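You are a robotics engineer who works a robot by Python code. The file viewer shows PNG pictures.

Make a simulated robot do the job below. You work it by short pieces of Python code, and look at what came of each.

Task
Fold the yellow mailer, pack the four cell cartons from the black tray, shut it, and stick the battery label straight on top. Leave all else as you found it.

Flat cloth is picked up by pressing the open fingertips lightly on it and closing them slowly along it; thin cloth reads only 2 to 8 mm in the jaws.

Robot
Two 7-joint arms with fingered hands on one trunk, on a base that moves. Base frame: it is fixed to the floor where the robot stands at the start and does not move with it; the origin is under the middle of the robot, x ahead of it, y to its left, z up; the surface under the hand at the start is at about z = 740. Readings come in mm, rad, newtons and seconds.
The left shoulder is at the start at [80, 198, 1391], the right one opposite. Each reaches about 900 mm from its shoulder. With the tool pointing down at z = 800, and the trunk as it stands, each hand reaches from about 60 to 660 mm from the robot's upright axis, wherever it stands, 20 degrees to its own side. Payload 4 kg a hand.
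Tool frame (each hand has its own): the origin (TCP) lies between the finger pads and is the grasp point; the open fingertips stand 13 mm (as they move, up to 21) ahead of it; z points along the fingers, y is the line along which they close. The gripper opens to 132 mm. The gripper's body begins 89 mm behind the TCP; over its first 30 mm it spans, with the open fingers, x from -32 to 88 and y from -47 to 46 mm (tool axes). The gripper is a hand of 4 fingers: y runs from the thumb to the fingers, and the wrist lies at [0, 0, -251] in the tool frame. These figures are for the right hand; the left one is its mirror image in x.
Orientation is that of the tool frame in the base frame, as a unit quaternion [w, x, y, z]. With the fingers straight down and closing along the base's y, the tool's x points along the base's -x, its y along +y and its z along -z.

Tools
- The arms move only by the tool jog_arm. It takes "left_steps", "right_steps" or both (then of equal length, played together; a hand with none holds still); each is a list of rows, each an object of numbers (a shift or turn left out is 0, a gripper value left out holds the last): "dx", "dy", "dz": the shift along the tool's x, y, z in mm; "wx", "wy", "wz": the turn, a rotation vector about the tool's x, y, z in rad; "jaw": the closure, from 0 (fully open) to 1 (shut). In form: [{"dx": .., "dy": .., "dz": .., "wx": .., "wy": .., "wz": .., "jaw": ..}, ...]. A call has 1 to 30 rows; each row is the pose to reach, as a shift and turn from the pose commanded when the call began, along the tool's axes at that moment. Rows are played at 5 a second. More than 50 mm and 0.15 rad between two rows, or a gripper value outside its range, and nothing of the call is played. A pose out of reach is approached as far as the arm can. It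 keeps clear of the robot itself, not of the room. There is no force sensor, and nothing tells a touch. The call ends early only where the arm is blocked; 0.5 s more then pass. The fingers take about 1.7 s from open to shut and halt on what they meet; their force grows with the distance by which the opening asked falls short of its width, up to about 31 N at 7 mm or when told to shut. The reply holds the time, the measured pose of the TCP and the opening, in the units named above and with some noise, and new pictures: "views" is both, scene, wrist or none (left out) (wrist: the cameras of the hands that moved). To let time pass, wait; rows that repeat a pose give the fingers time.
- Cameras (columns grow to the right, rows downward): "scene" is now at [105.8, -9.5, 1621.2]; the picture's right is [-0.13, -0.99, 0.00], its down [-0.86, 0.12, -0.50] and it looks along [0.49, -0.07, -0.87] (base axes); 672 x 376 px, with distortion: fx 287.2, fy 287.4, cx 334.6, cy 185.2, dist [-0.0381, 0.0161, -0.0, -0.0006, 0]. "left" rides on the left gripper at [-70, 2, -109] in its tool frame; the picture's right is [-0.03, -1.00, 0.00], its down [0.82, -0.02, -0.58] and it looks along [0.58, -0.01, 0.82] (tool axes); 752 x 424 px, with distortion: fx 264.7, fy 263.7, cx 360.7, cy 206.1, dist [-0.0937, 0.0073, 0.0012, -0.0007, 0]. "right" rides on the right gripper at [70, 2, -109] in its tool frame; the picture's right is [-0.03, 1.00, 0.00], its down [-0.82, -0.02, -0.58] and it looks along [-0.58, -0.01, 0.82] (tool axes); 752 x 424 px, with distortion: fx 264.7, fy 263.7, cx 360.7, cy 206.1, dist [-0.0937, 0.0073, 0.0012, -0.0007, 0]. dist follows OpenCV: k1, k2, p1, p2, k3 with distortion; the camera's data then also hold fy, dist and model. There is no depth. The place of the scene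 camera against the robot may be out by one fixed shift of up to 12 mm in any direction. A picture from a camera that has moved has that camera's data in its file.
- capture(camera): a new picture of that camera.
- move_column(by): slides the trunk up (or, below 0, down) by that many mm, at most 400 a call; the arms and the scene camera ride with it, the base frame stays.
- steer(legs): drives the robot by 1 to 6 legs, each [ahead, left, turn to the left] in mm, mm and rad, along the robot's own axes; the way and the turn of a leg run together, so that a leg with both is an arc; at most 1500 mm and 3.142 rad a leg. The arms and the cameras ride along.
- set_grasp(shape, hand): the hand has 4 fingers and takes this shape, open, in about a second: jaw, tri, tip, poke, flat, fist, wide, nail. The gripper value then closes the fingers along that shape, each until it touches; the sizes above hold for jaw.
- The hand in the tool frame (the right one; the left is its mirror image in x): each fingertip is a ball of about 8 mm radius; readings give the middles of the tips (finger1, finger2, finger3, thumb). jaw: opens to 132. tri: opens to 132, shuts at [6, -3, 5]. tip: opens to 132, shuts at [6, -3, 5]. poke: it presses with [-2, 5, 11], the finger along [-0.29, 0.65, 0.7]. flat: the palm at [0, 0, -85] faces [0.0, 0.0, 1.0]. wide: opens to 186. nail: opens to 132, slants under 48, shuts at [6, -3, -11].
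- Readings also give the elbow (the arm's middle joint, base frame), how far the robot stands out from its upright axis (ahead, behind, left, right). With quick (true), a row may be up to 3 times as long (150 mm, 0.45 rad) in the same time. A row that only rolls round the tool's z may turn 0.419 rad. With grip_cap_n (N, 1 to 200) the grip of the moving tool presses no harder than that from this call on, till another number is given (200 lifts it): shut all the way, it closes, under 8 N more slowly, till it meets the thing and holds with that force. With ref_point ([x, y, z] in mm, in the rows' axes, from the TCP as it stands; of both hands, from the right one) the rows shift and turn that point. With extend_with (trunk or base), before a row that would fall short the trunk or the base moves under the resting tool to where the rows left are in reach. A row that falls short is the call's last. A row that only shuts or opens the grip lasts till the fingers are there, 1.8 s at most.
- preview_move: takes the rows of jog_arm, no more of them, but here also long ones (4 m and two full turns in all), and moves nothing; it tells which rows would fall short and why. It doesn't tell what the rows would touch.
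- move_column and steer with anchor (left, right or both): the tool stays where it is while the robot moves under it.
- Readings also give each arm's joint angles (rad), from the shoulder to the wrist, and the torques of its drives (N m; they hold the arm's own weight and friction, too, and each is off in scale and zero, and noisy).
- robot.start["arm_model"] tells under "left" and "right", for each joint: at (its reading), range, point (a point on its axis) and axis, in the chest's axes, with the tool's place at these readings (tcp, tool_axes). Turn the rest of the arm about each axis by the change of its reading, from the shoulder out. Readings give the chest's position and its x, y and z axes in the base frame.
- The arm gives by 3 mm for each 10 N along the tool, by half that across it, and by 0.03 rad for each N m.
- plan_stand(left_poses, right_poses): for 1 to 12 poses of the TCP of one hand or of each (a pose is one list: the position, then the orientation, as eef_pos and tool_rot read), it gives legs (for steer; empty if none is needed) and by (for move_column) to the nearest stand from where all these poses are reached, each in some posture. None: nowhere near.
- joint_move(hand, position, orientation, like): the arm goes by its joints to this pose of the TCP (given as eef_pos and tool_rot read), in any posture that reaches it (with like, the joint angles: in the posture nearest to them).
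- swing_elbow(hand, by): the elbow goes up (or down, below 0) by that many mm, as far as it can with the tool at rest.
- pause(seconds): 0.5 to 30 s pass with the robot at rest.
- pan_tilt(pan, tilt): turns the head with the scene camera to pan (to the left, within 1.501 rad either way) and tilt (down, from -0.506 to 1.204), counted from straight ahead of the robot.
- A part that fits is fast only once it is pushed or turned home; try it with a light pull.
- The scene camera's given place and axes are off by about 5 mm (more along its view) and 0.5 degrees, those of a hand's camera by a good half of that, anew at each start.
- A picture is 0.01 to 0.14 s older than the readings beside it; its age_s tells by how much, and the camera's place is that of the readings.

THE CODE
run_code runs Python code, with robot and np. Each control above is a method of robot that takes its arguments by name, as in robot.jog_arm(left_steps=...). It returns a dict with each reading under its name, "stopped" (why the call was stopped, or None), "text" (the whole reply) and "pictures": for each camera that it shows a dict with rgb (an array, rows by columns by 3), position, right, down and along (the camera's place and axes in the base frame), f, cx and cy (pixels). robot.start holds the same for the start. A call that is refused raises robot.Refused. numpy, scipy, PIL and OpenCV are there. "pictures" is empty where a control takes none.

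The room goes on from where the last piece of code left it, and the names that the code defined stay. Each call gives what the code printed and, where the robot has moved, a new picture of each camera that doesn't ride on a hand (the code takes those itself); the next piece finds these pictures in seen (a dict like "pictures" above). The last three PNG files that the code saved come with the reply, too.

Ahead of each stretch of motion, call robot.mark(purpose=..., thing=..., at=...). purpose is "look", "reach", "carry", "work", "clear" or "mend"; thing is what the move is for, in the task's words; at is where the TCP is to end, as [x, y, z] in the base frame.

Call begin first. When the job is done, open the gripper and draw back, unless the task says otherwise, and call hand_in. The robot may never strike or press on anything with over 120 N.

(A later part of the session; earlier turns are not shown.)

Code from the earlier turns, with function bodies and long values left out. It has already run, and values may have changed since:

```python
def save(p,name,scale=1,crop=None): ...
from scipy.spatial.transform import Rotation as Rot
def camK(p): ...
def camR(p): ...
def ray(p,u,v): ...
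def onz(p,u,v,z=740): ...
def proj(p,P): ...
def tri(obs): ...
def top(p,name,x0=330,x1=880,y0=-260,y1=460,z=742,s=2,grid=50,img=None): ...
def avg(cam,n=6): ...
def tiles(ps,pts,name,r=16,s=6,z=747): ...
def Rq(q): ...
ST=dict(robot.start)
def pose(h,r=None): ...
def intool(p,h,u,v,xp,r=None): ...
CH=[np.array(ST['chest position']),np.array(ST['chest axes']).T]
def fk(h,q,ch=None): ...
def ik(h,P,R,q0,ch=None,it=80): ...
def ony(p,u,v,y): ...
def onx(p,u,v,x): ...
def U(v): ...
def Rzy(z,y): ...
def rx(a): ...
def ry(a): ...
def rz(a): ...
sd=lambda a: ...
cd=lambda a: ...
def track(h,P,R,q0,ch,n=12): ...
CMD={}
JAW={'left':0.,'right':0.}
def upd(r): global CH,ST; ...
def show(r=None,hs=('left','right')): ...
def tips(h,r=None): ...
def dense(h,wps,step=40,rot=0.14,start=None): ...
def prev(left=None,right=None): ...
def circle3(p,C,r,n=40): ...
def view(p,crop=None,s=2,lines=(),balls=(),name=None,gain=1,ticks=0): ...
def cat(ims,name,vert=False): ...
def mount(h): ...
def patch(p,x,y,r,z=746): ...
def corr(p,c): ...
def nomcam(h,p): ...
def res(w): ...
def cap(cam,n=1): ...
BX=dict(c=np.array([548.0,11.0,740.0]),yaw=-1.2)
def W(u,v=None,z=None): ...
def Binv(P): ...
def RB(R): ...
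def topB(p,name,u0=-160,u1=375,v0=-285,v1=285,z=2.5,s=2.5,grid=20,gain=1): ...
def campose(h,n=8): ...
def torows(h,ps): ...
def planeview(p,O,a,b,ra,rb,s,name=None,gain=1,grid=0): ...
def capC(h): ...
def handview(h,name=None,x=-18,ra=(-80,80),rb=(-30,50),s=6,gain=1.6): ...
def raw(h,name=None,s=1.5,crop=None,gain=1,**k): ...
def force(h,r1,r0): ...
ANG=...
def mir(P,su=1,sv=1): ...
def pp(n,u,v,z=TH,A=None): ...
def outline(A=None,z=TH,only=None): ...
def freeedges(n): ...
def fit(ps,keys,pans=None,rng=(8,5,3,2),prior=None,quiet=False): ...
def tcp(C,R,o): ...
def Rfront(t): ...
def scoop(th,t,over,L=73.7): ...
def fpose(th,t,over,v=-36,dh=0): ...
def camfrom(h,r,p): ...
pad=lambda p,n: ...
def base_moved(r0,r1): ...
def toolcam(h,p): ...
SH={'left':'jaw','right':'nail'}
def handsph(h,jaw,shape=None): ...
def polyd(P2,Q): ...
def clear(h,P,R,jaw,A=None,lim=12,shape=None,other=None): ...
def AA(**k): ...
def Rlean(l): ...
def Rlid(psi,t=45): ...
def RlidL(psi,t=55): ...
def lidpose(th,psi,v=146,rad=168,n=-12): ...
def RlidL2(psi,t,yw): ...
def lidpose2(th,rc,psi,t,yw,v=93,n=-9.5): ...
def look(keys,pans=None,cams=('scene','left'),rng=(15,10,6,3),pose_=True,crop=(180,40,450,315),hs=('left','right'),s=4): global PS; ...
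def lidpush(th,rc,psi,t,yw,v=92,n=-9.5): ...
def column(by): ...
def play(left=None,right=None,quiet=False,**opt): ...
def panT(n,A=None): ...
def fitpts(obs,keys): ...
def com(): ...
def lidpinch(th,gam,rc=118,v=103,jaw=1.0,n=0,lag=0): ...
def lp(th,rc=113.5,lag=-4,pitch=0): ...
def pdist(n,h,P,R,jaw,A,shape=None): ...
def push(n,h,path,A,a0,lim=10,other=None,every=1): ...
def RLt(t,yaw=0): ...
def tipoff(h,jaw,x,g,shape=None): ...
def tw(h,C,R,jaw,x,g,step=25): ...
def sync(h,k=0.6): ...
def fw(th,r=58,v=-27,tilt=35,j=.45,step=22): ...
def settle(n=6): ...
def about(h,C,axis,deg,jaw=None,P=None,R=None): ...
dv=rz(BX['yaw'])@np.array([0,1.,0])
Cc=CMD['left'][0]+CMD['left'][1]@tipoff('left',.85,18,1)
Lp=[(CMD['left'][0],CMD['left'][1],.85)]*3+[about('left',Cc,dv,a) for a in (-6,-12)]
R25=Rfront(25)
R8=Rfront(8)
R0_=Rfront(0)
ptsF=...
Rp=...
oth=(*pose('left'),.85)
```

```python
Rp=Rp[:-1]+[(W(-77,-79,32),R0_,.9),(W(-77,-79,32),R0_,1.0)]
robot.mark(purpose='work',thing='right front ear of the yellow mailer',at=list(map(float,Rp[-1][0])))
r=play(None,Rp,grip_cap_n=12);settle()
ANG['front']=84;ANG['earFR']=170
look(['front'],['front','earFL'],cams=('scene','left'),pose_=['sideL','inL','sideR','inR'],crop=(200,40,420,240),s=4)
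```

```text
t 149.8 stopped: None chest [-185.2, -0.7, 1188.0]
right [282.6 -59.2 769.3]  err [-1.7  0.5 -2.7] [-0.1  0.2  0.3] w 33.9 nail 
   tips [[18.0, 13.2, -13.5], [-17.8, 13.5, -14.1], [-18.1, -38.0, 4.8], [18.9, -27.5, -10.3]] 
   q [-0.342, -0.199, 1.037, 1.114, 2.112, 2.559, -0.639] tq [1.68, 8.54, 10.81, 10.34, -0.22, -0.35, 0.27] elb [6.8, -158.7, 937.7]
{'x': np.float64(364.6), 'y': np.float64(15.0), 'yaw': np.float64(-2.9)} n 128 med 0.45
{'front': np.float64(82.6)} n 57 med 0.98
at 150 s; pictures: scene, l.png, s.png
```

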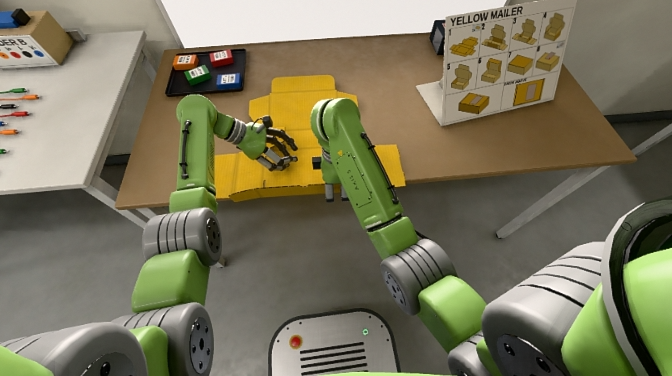

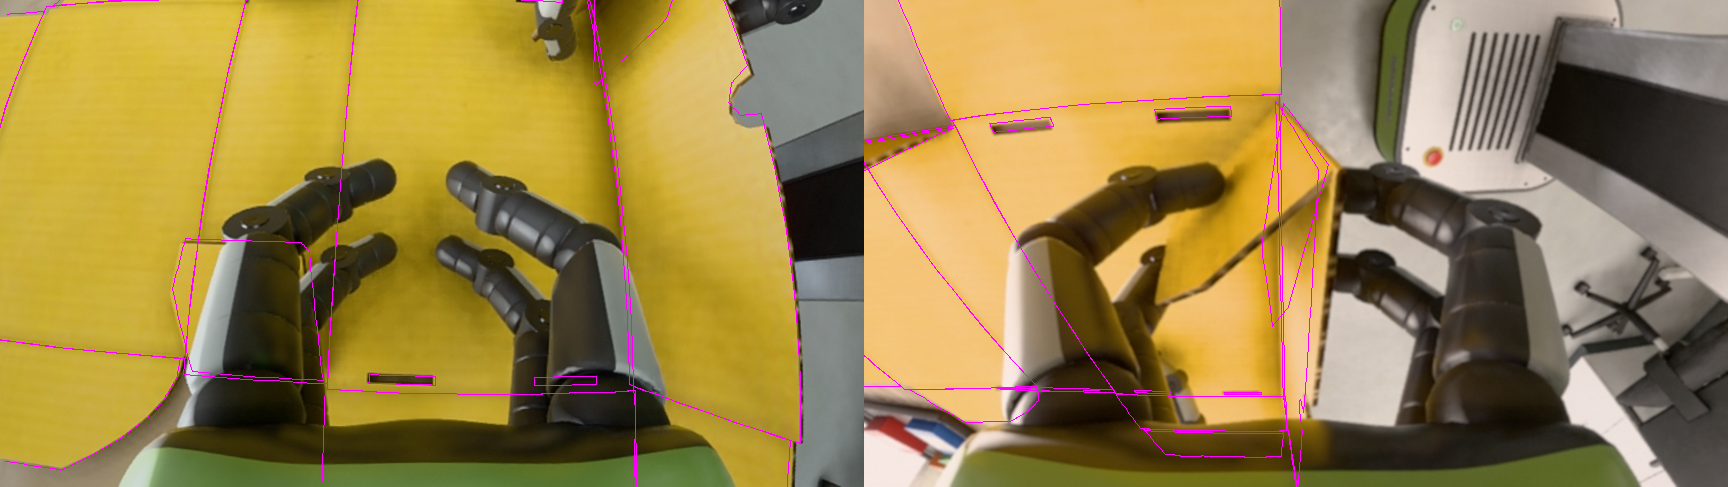

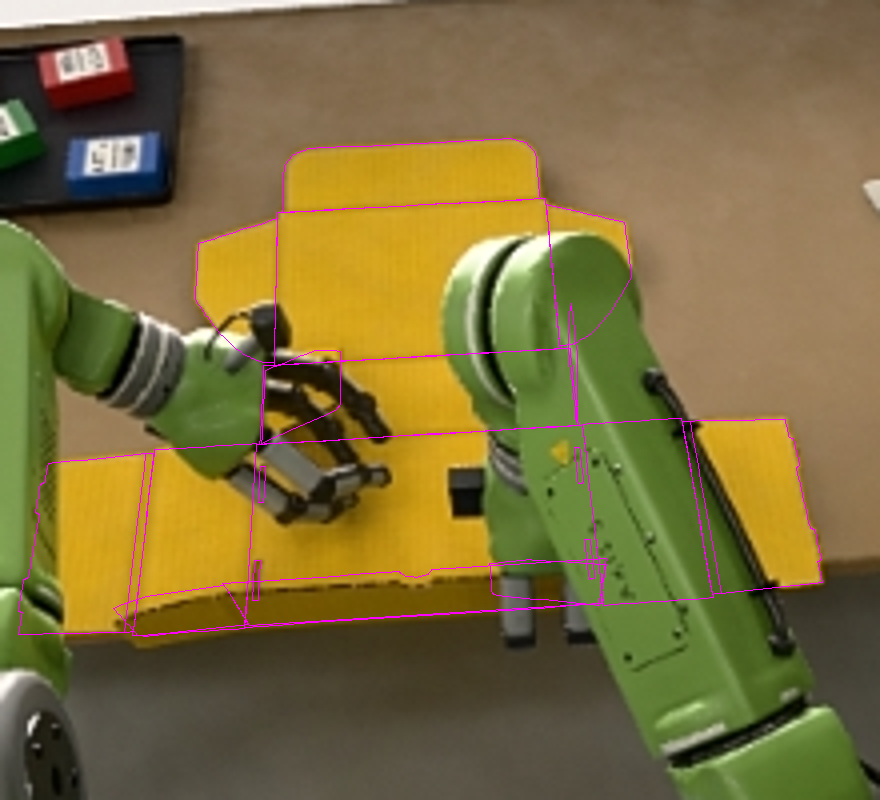

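```python
ANG['front']=78;ANG['earFR']=138
PS={c:cap(c) for c in ('scene','left','right')}
obs=[(PS['right'],((1158-864)/1.15,304/1.15),('earFR',-131,-190.5,1.4)),(PS['right'],((1207-864)/1.15,286/1.15),('earFR',-143.5,-166,1.4)),(PS['right'],((1333-864)/1.15,175/1.15),('earFR',-147,-117.7,1.4))]
fitpts(obs,['front','earFR'])
cat([view(PS['right'],(190,60,480,340),3.4,gain=.8),view(PS['right'],(190,60,480,340),3.4,outline(only=['earFR','front']),balls=tips('right'),gain=.8)],'z.png');print(Binv(tips('right')))
print(pdist('earFR','right',*pose('right'),.55,ANG))
```

```text
{'front': np.float64(80.4), 'earFR': np.float64(135.1)} 10.6
[[-91.145 -96.28   42.883]
 [-91.683 -60.481  43.43 ]
 [-40.266 -59.865  24.313]
 [-50.454 -96.912  39.513]]
(np.float64(-2.383765146291182), 'T-d', array([-108.332, -192.914,    7.871]))
at 150 s; pictures: z.png
```

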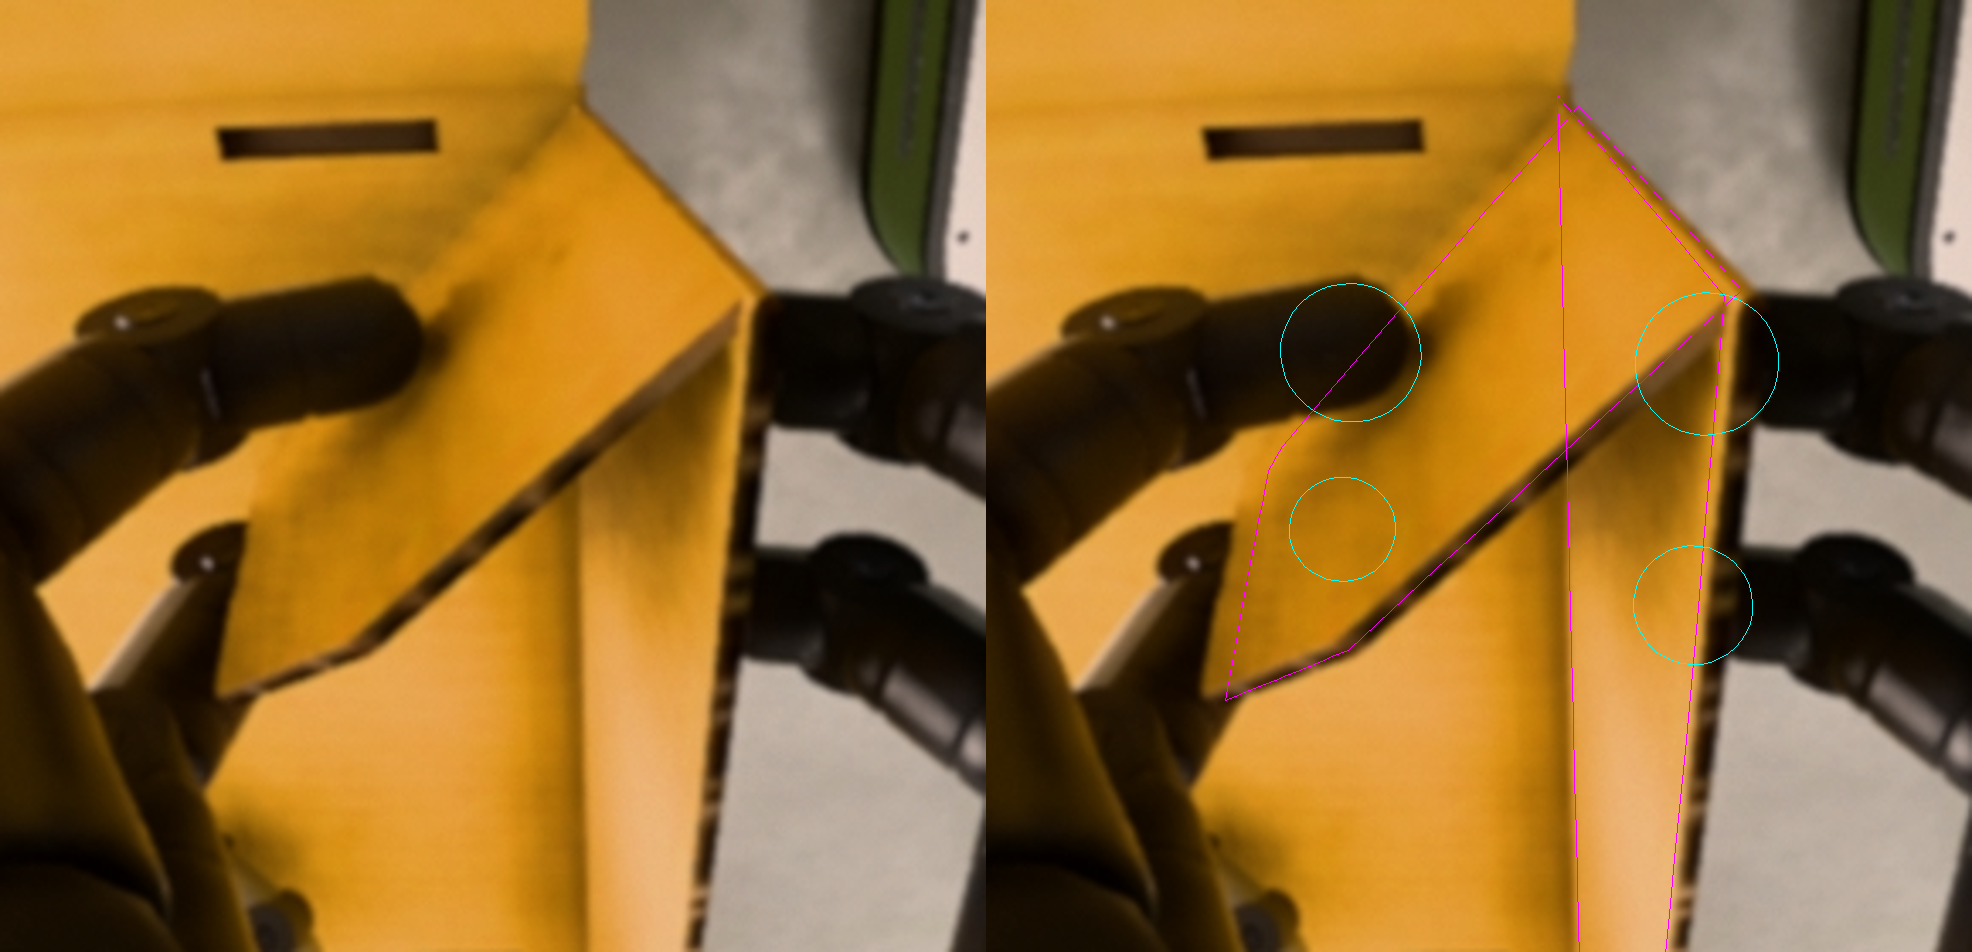

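```python
P0,R0c=CMD['right'];c0=BX['c'].copy();y0=BX['yaw']
def mvB(P,R,t,dx,dyaw):
    Q=rz(dyaw*t);return c0+Q@(P-c0)+np.array([dx*t,0,0]),Q@R
Rp=[(P0,R0c,1.0)]*2+[(*mvB(P0,R0c,t,-22,1.5),1.0) for t in (.25,.5,.75,1)]
R40=RLt(40)
Lp=dense('left',[(W(34,41,35),RLt(45),.85,12),(W(20,24,36),RLt(43),.75,22),(W(-2,8,35),R40,.6,20)])
for p in Lp: print(Binv(p[0]).round(0),clear('left',*p,AA(),8,other=(*pose('right'),.7)))
robot.mark(purpose='carry',thing='yellow mailer',at=list(map(float,Rp[-1][0])))
r=play(Lp,Rp);settle()
BX['c']=c0+[-22,0,0];BX['yaw']=y0+1.5
PS={c:cap(c) for c in ('scene','left','right')}
cat([view(PS[h],None,1.15,gain=1) for h in ('left','right')],'l.png');view(PS['scene'],(160,0,500,290),3,outline(only=['base','sideL','sideR','inL','inR']),name='s.png');
```

```text
[32. 42. 24.] ['base:F+d(in) -3', 'base:T+d(in) -3', 'earBL:F+m(out) 3', 'table:T+d 0']
[34. 41. 35.] ['base:F+d(in) 8', 'base:T+d(in) 8', 'earBL:F+m(out) 4']
[27. 32. 36.] ['earBL:F+m(out) 7']
[20. 24. 36.] []
[ 9. 16. 36.] []
[-2.  8. 35.] []
t 152.2 stopped: None chest [-180.8, -1.5, 1188.5]
left [358.1  22.9 776.5]  err [-4.9 -0.2  1.5] [ 0.1  0.  -0.1] w 52.5 jaw 
   tips [[-18.4, 34.9, 5.4], [18.3, 34.2, 4.9], [18.1, -33.7, 5.1], [-18.8, -33.2, 5.7]] 
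   q [-0.033, 0.007, 1.007, 0.698, 1.414, -2.089, 0.784] tq [-0.74, 12.65, 12.73, 6.95, 0.97, 0.47, -0.02] elb [56.7, 188.4, 962.6]
right [263.1 -61.7 770.9]  err [-1.2  0.1 -1.1] [-0.3  0.2 -0.1] w 32.2 nail 
   tips [[18.0, 11.4, -15.3], [-18.4, 9.6, -15.4], [-18.1, -38.0, 4.8], [19.2, -27.7, -11.2]] 
   q [-0.358, -0.307, 1.105, 1.171, 2.077, 2.595, -0.675] tq [1.2, 5.87, 8.37, 7.68, 0.29, 0.19, -0.02] elb [-12.3, -165.6, 938.2]
at 152 s; pictures: scene, l.png, s.png
```

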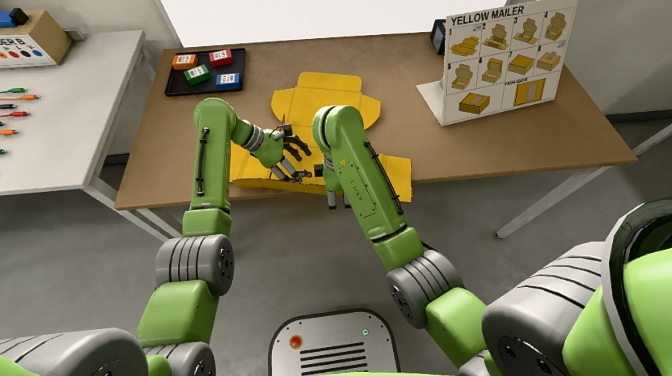

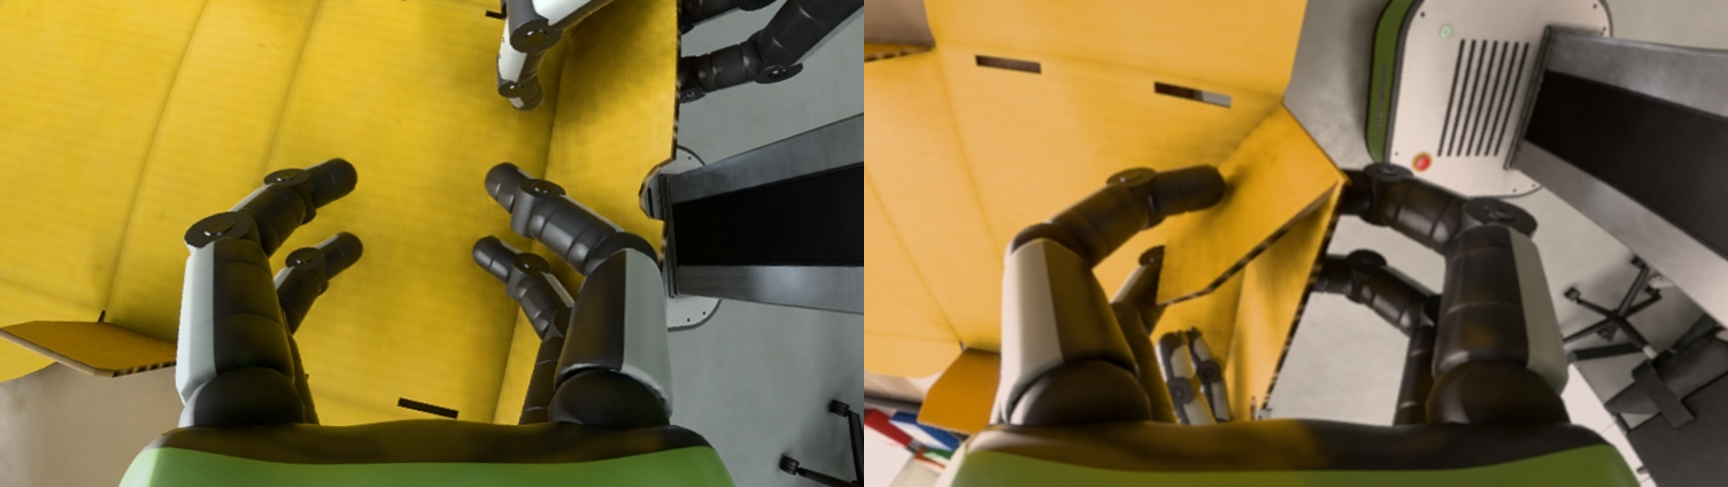

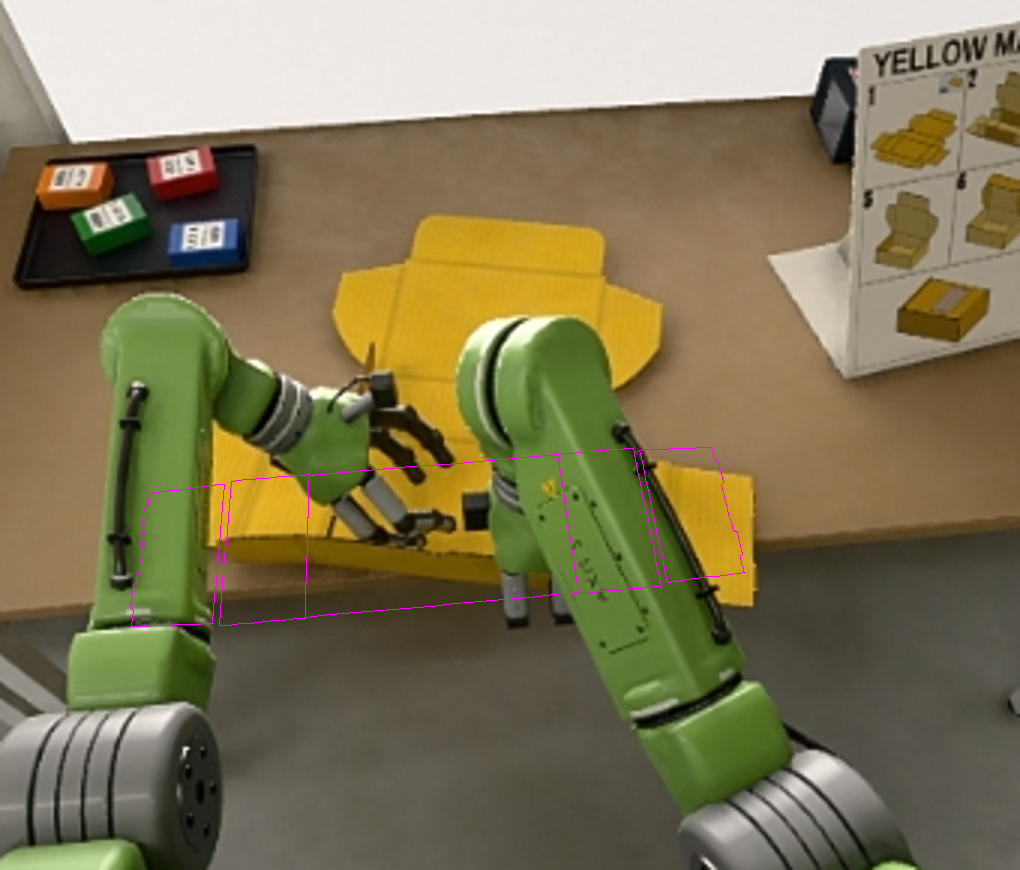

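```python
ANG.update(back=3,lid=4,earBL=90,earBR=90,front=78,earFR=135,earFL=-3)
S=PS['scene']
def sp(x,y): return (160+x/3-.5,y/3-.5)
obs=[(S,sp(752,477),('inR',70.5,-272)),(S,sp(753,606),('inR',-70.5,-272)),(S,sp(342,272),('dustL',269,172.7)),(S,sp(662,305),('dustR',269,-172.7)),(S,sp(404,264),('dustL',292,110)),(S,sp(606,283),('dustR',292,-110))]
BX['yaw']=-15;fitpts(obs,['x','y','yaw','back'])
look(['x','y','yaw','back','lid'],['lid','tuck','dustL','dustR','inR','sideR','sideL'],cams=('scene',),pose_=False,crop=(160,0,500,290),s=3)
```

```text
{'x': np.float64(367.0), 'y': np.float64(-8.4), 'yaw': np.float64(-14.5), 'back': np.float64(3.9)} 0.6
{'x': np.float64(366.7), 'y': np.float64(-8.1), 'yaw': np.float64(-14.5), 'back': np.float64(3.6), 'lid': np.float64(4.6)} n 245 med 0.44
at 152 s; pictures: l.png, s.png
```

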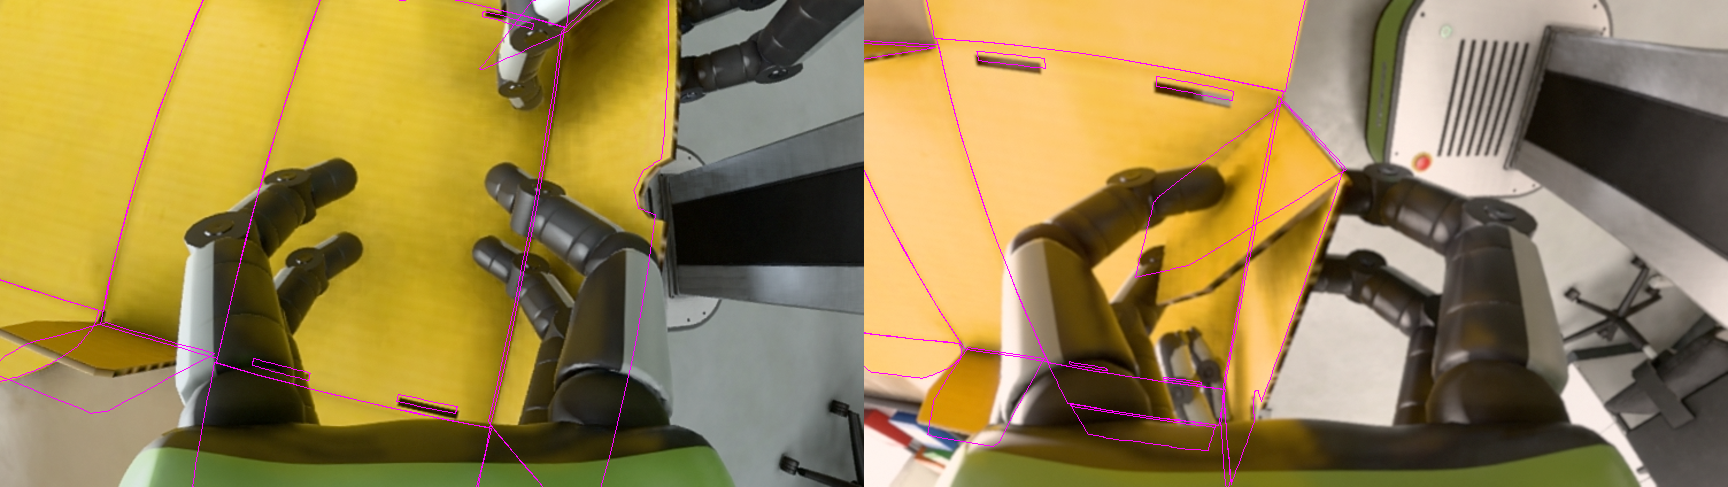

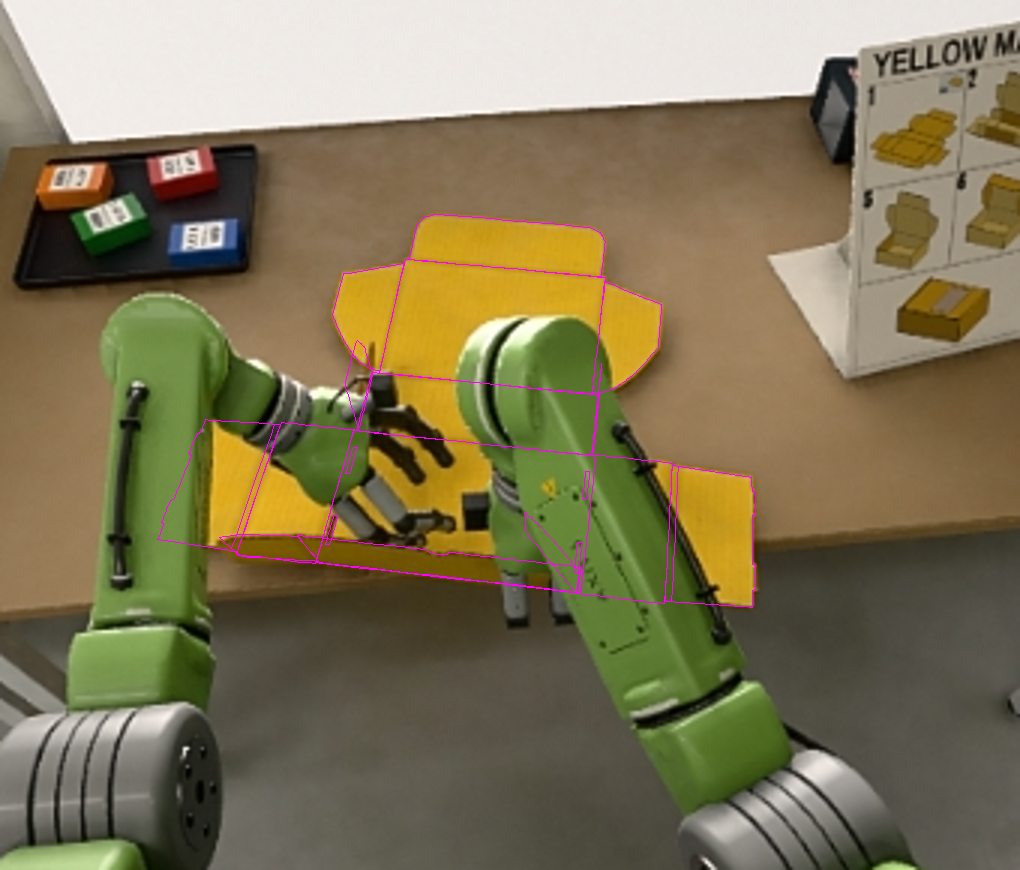

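```python
ANG['earBL']=100
def sidepose(sg,al,b1,b2,d=42,u=-62,flip=False,gam=0):
    """TCP on the inner wall's mid plane; sg=-1 right, +1 left"""
    n='R' if sg<0 else 'L';A=AA(**{'side'+n:al,'sp'+n:b1,'in'+n:b2});Rn,t=panT('in'+n,A)
    P=Rn@np.array([u,sg*(201+d),1.4])+t;er=Rn@np.array([0,sg,0.]);en=Rn@np.array([0,0,1.])
    z=np.array([cd(gam),0,0])-er*sd(gam)
    return W(P),RB(Rzy(z,en if flip else -en)),A
ch=CH;q0=np.array(ST['right_joint angles'])
for flip in (False,True):
    q=q0;print('flip',flip)
    P,R,A=sidepose(-1,0,0,0,u=-100,flip=flip);print('cam dir',Binv(P+R[:,0])-Binv(P))
    q,e,ea=track('right',P,R,q,ch,30);print(q.round(2),round(e,1),round(ea,2))
    for al,b in ((0,0),(10,45),(20,90),(30,135),(75,60)):
        P,R,A=sidepose(-1,al,b/2,b/2,flip=flip);q,e,ea=track('right',P,R,q,ch);print(al,b,P.round(0),q.round(2),round(e,1),round(ea,2),'j3',fk('right',q)[2][2].round(0))
```

```text
flip False
cam dir [-0. -1.  0.]
[-0.57 -0.68  0.01  1.8   0.91  1.07  1.85] 0.0 0.0
0 0 [ 246. -228.  741.] [-0.31 -0.61  0.02  1.77  0.83  0.79  2.01] 0.0 0.0 j3 [-193. -229. 1051.]
10 45 [ 251. -208.  792.] [-0.45 -0.72  0.18  1.87  1.07  0.86  0.74] 0.0 0.0 j3 [-201. -248. 1062.]
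20 90 [ 262. -165.  812.] [-0.67 -0.72  0.33  1.81  1.16  1.1  -0.46] 0.0 0.0 j3 [-189. -268. 1063.]
30 135 [ 271. -132.  795.] [-0.79 -0.67  0.43  1.63  1.12  1.24 -1.44] 0.0 0.0 j3 [-176. -273. 1057.]
75 60 [279. -98. 849.] [-0.87 -0.63  0.47  1.74  1.2   1.33 -1.17] 0.0 0.0 j3 [-166. -275. 1053.]
flip True
cam dir [-0.  1.  0.]
[-0.57 -1.12  0.92  1.17  0.78  1.15 -1.13] 0.0 0.0
0 0 [ 246. -228.  741.] [-0.31 -1.04  0.9   1.15  0.65  0.9  -0.96] 0.0 0.0 j3 [-239. -244. 1103.]
10 45 [ 251. -208.  792.] [-0.45 -1.12  0.95  1.34  0.9   0.93 -2.2 ] 0.0 0.0 j3 [-238. -266. 1116.]
20 90 [ 262. -165.  812.] [-0.43 -1.12  1.09  1.16  0.73  0.9  -2.97] 24.7 0.1 j3 [-239. -263. 1116.]
30 135 [ 271. -132.  795.] [-0.01 -1.12  0.92  1.41 -0.07  0.4  -2.97] 63.2 0.26 j3 [-253. -202. 1116.]
75 60 [279. -98. 849.] [-0.26 -1.12  1.09  1.26  0.4   0.57 -2.97] 63.5 0.28 j3 [-248. -238. 1116.]
at 152 s; pictures: none, as the robot has not moved
```

```python
sync('left',.7);sync('right',.5)
Pl,Rl=CMD['left'];Pc=np.array([375,24,740+10.8+18*sd(40)+5*cd(40)])
Lp=[(Pc+[-4,0,6],Rl,.6),(Pc+[0,0,-3],Rl,.6),(Pc+[0,0,-12],Rl,.6)]
robot.mark(purpose='work',thing='base of the yellow mailer',at=list(map(float,Pc)))
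rA=ST;r=play(Lp);print(force('left',r,rA),Binv(tips('left')))
robot.mark(purpose='clear',thing='right front ear of the yellow mailer',at=list(map(float,CMD['right'][0])))
r=robot.set_grasp(shape='jaw',hand='right');upd(r);SH['right']='jaw';JAW['right']=0.;show(r);settle()
ANG['earFR']=110
look(['x','y','yaw','back'],['lid','tuck','dustL','dustR','inR','sideR','sideL'],cams=('scene',),pose_=False,crop=(160,0,500,290),s=3)
```

```text
t 153.3 stopped: None chest [-184.0, -1.5, 1189.8]
left [377.2  21.2 767. ]  err [ 2.2 -2.8 12.8] [-0.2  0.   0. ] w 53.5 jaw 
   tips [[-18.4, 34.9, 5.4], [17.9, 31.2, 3.0], [17.8, -38.3, 3.9], [-18.8, -33.2, 5.7]] 
   q [-0.03, 0.126, 0.906, 0.63, 1.386, -2.035, 0.721] tq [2.18, 3.33, 1.84, -0.05, -4.29, -1.61, -0.33] elb [78.9, 193.2, 971.0]
[-6.728 -4.24  26.316] [[ 40.475  20.835  34.702]
 [ 30.942  48.791  13.146]
 [-37.007  34.173  12.576]
 [-26.134   6.652  34.784]]
t 154.2 stopped: None chest [-185.4, -2.4, 1189.7]
left [375.5  21.9 769.3]  err [ 0.5 -2.1 15.1] [-0.   0.2 -0. ] w 52.9 jaw 
   tips [[-18.4, 34.9, 5.4], [17.9, 32.1, 4.8], [17.8, -36.9, 4.9], [-18.8, -33.2, 5.7]] 
   q [-0.03, 0.127, 0.908, 0.627, 1.386, -2.042, 0.728] tq [1.41, 3.96, 2.93, 0.98, -4.08, -0.76, -0.4] elb [80.9, 192.7, 967.9]
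right [260.7 -62.2 772.7]  err [-3.  -0.5  1.2] [-0.1  0.  -0.2] w 123.5 jaw 
   tips [[18.0, 69.8, 6.1], [-17.9, 72.6, 6.4], [-18.0, -73.2, 5.1], [17.7, -70.6, 6.4]] 
   q [-0.356, -0.3, 1.1, 1.168, 2.082, 2.592, -0.674] tq [1.29, 5.83, 8.8, 7.75, 0.18, 0.04, 0.05] elb [-13.7, -163.6, 937.8]
{'x': np.float64(367.4), 'y': np.float64(-8.8), 'yaw': np.float64(-14.5), 'back': np.float64(5.8)} n 243 med 0.43
at 155 s; pictures: scene, l.png, s.png
```

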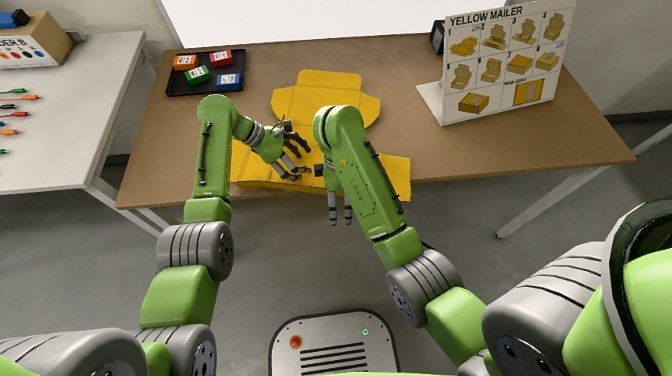

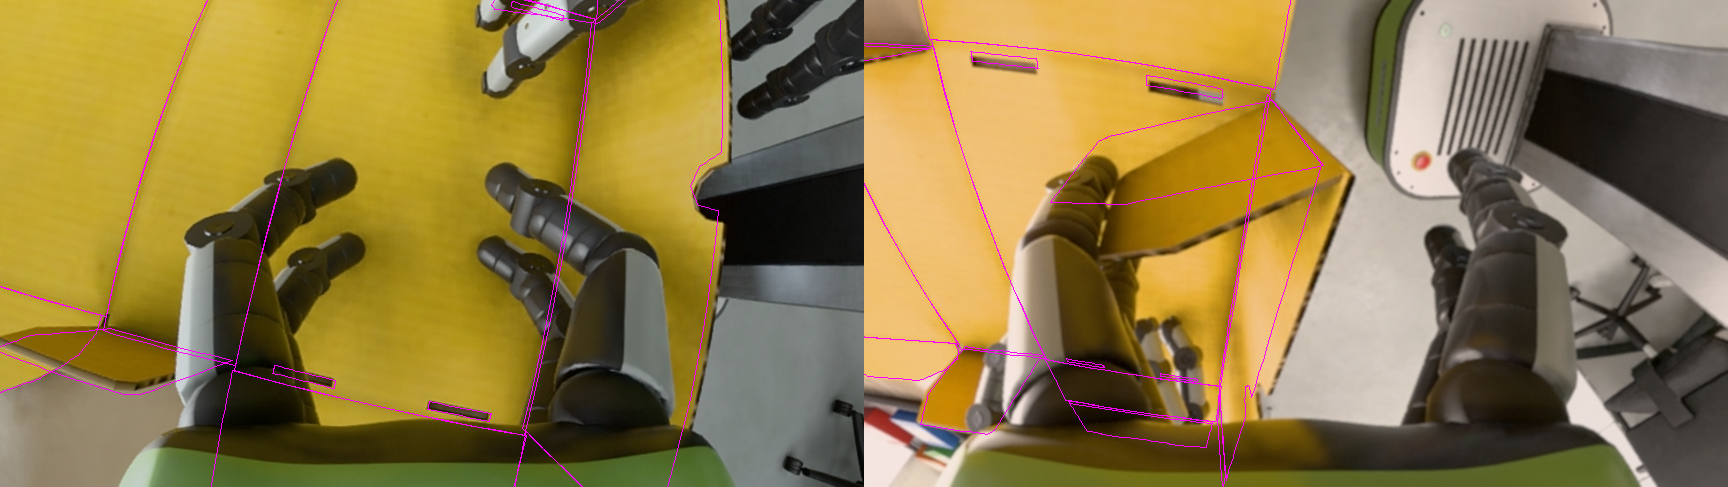

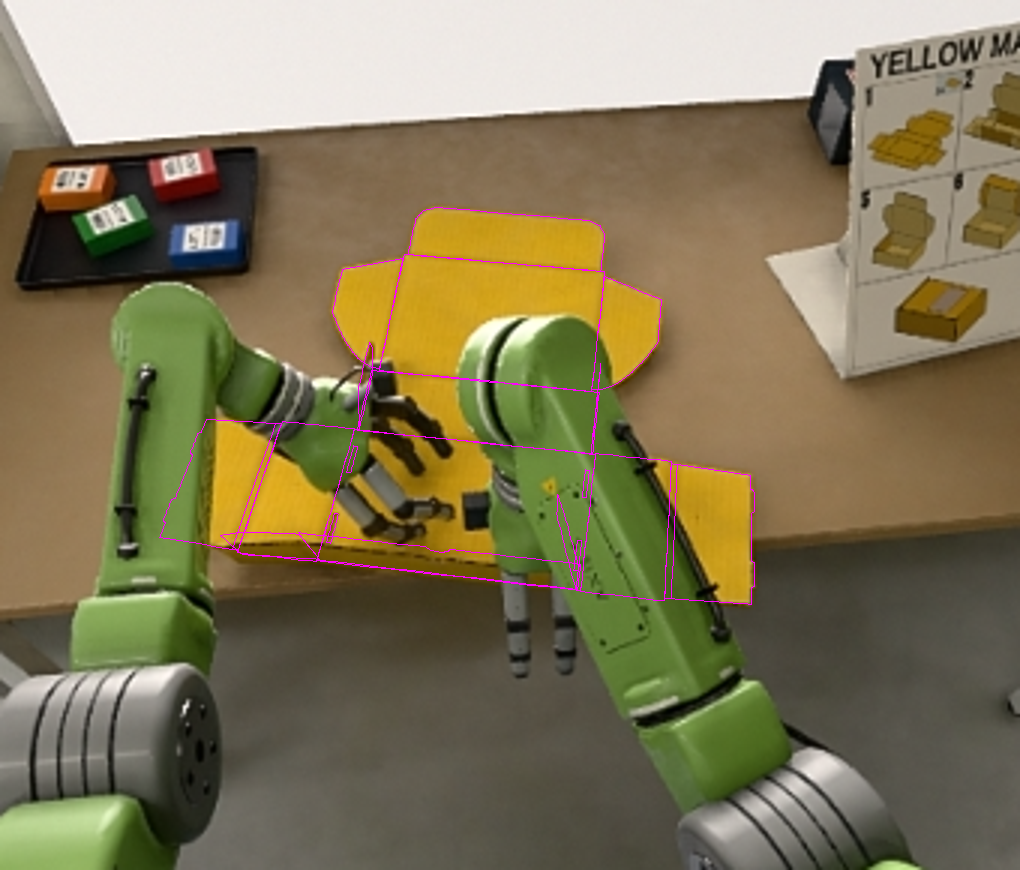

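```python
sync('right',.6)
Ph,Rh,_=sidepose(-1,0,0,0,d=44,u=-100)
R0c=CMD['right'][1]
def slerp(Ra,Rb,t): return Rot.from_rotvec(t*Rot.from_matrix(Rb@Ra.T).as_rotvec()).as_matrix()@Ra
P0=CMD['right'][0]
Rp=dense('right',[(P0+[0,4,28],R0c,0,30),(P0+[-12,0,58],slerp(R0c,Rh,.085),.05,35),(W(-140,-130,80),slerp(R0c,Rh,.34),.35,45),(W(-140,-200,45),slerp(R0c,Rh,.67),.55,45),(W(-118,-238,10),slerp(R0c,Rh,.915),.62,45),(Ph,Rh,.65)])
for k,p in enumerate(Rp): print(k,Binv(p[0]).round(0),round(p[2],2),clear('right',*p,AA(front=75,earFR=78),10,other=(*pose('left'),.6)))
prev(None,Rp)
robot.mark(purpose='reach',thing='right side flap of the yellow mailer',at=list(map(float,Ph)))
r=play(None,Rp,grip_cap_n=200);settle()
ANG.update(earFR=75,front=76)
look(['x','y','yaw','back'],['lid','tuck','dustL','dustR','inR','sideR','sideL'],cams=('scene',),pose_=False,crop=(160,0,500,290),s=3)
```

```text
0 [-90. -74.  60.] 0.0 []
1 [-100.  -81.   90.] 0.05 []
2 [-114.  -97.   87.] 0.15 []
3 [-127. -114.   83.] 0.25 []
4 [-140. -130.   80.] 0.35 []
5 [-140. -148.   71.] 0.4 []
6 [-140. -165.   62.] 0.45 []
7 [-140. -183.   54.] 0.5 []
8 [-140. -200.   45.] 0.55 []
9 [-133. -213.   33.] 0.57 []
10 [-125. -225.   22.] 0.6 []
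11 [-118. -238.   10.] 0.62 []
12 [-100. -245.    1.] 0.65 []
every row is in reach
right fingertips at the last pose, as now bent (base frame): [[211.0, -239.0, 665.0], [220.0, -204.0, 666.0], [221.0, -204.0, 813.0], [212.0, -239.0, 814.0]]
t 157.7 stopped: None chest [-187.1, -1.9, 1185.1]
right [ 207.6 -222.5  741.8]  err [-1.8 -1.5  0.4] [ 0.3 -0.   0.1] w 45.9 jaw 
   tips [[18.2, 30.1, 4.8], [-18.2, 31.6, 5.9], [-17.9, -30.2, 5.4], [18.0, -31.5, 5.6]] 
   q [-0.499, -0.702, 0.038, 1.801, 0.895, 0.986, 1.901] tq [1.04, -2.57, 2.45, 8.08, -0.32, 0.31, -0.03] elb [-261.2, -284.3, 900.5]
{'x': np.float64(369.8), 'y': np.float64(-8.7), 'yaw': np.float64(-14.5), 'back': np.float64(5.8)} n 285 med 0.45
at 158 s; pictures: scene, l.png, s.png
```

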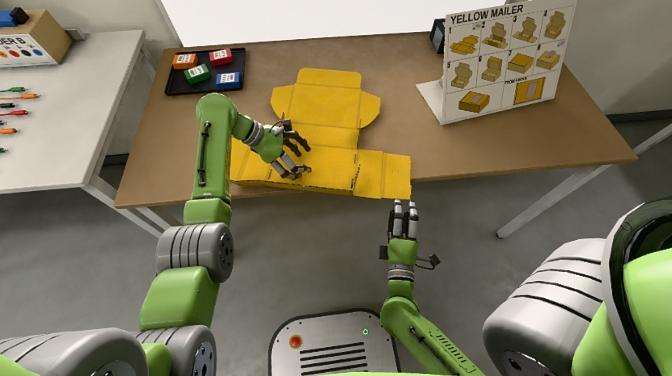

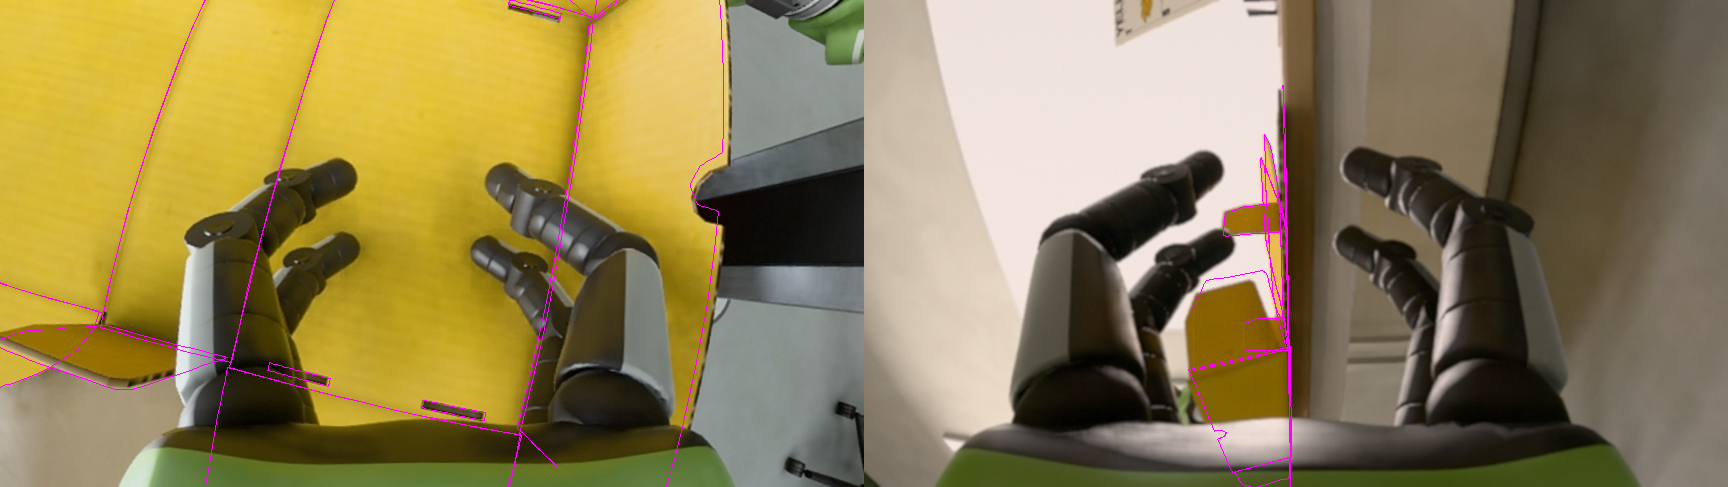

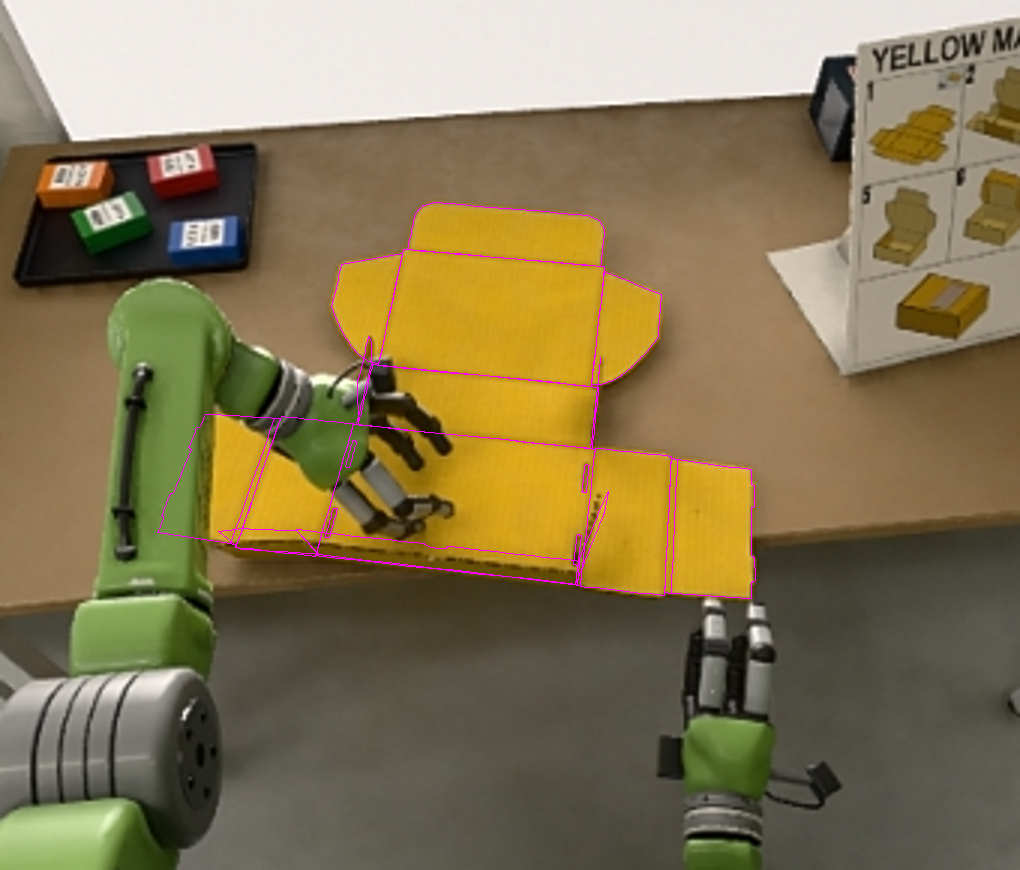

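```python
ANG.update(earFR=81,front=74)
sync('right',.6)
D_,U_=44,-63
def sp_(al,b,jaw=1.0,step=18,f=.5,sg=-1):
    P,R,A=sidepose(sg,al,b*f,b*(1-f),d=D_,u=U_);return (P,R,jaw,step),A
seq=[(0,0),(2,25),(3,50),(4,75),(4,95),(4,114),(10,88),(24,66),(44,54),(60,48),(76,44),(60,50),(44,58)]
for al,b in seq:
    w,A=sp_(al,b);print(al,b,Binv(w[0]).round(0),[c for c in clear('right',*w[:3],A,10,other=(*pose('left'),.6)) if not c.startswith('inR')])
Rp=dense('right',[sp_(0,0,.7,20)[0],sp_(0,0,1.)[0]])
R2=dense('right',[sp_(*s)[0] for s in seq[1:6]],start=Rp[-1]);print(len(Rp),len(R2))
prev(None,Rp+R2);
```

```text
0 0 [ -63. -245.    1.] []
2 25 [ -63. -240.   25.] []
3 50 [ -63. -227.   43.] []
4 75 [ -63. -208.   54.] []
4 95 [ -63. -192.   55.] []
4 114 [ -63. -177.   51.] ['sideR:T-m(in) 10']
10 88 [ -63. -191.   63.] []
24 66 [ -63. -192.   81.] []
44 54 [ -63. -170.  102.] []
60 48 [ -63. -145.  114.] ['front:T-p(out) 5', 'earFR:T-m(out) 8']
76 44 [ -63. -116.  118.] ['front:T-p(out) 4']
60 50 [ -63. -143.  113.] ['front:T-m(in) 4', 'earFR:T-m(out) 7']
44 58 [ -63. -167.  102.] []
6 18
every row is in reach
right fingertips at the last pose, as now bent (base frame): [[268.0, -182.0, 819.0], [263.0, -199.0, 787.0], [277.0, -147.0, 758.0], [281.0, -129.0, 789.0]]
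at 158 s; pictures: scene
```

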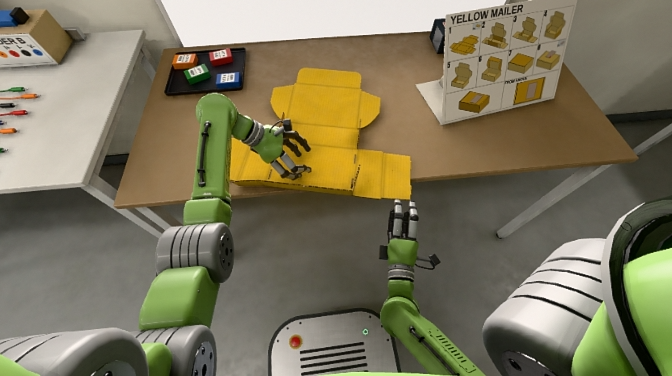

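```python
Rp=dense('right',[sp_(0,0,.8,20)[0],sp_(0,0,1.)[0]]);Rp+=[Rp[-1]]*2
robot.mark(purpose='reach',thing='right side flap of the yellow mailer',at=list(map(float,Rp[-1][0])))
r=play(None,Rp);rP=r
R2=dense('right',[sp_(*s)[0] for s in [(2,24),(3,47),(4,70),(4,93),(4,116),(4,124)]])
robot.mark(purpose='work',thing='right side flap of the yellow mailer',at=list(map(float,R2[-1][0])))
r=play(None,R2);settle()
ANG.update(sideR=4,spR=62,inR=62)
look(['sideR','spR','inR'],['sideR','spR','inR'],cams=('scene','right'),pose_=['lid','tuck','dustL','dustR','sideL'],crop=(230,100,450,240),s=5)
```

```text
t 160.5 stopped: None chest [-185.3, -1.9, 1184.8]
right [ 247.6 -229.5  741.2]  err [ 0.1  0.6 -0.2] [-0.  -0.1  0.1] w 8.9 jaw 
   tips [[18.0, 4.6, 2.1], [-18.9, 5.1, 1.3], [-17.5, -7.0, 3.1], [18.5, -6.9, 2.0]] 
   q [-0.276, -0.616, 0.052, 1.754, 0.813, 0.747, 2.044] tq [0.86, -2.02, 2.28, 7.56, -0.22, 0.21, -0.04] elb [-255.7, -242.6, 885.5]
t 164.4 stopped: None chest [-185.6, -2.1, 1184.8]
right [ 265.7 -156.8  786.7]  err [-0.5  0.9 -0.1] [ 0.2  0.3 -0.2] w 9.2 jaw 
   tips [[18.0, 4.6, 2.1], [-18.9, 5.1, 1.3], [-17.5, -7.0, 3.1], [18.5, -6.9, 2.0]] 
   q [-0.686, -0.714, 0.424, 1.651, 1.126, 1.124, -0.717] tq [0.49, -1.23, 3.44, 6.58, 0.08, -0.53, -0.05] elb [-199.0, -275.6, 889.2]
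{'x': np.float64(370.0), 'y': np.float64(-8.3), 'yaw': np.float64(-14.7)} n 182 med 0.43
{'sideR': np.float64(4.0), 'spR': np.float64(21.3), 'inR': np.float64(102.3)} n 50 med 0.56
at 164 s; pictures: scene, l.png, s.png
```

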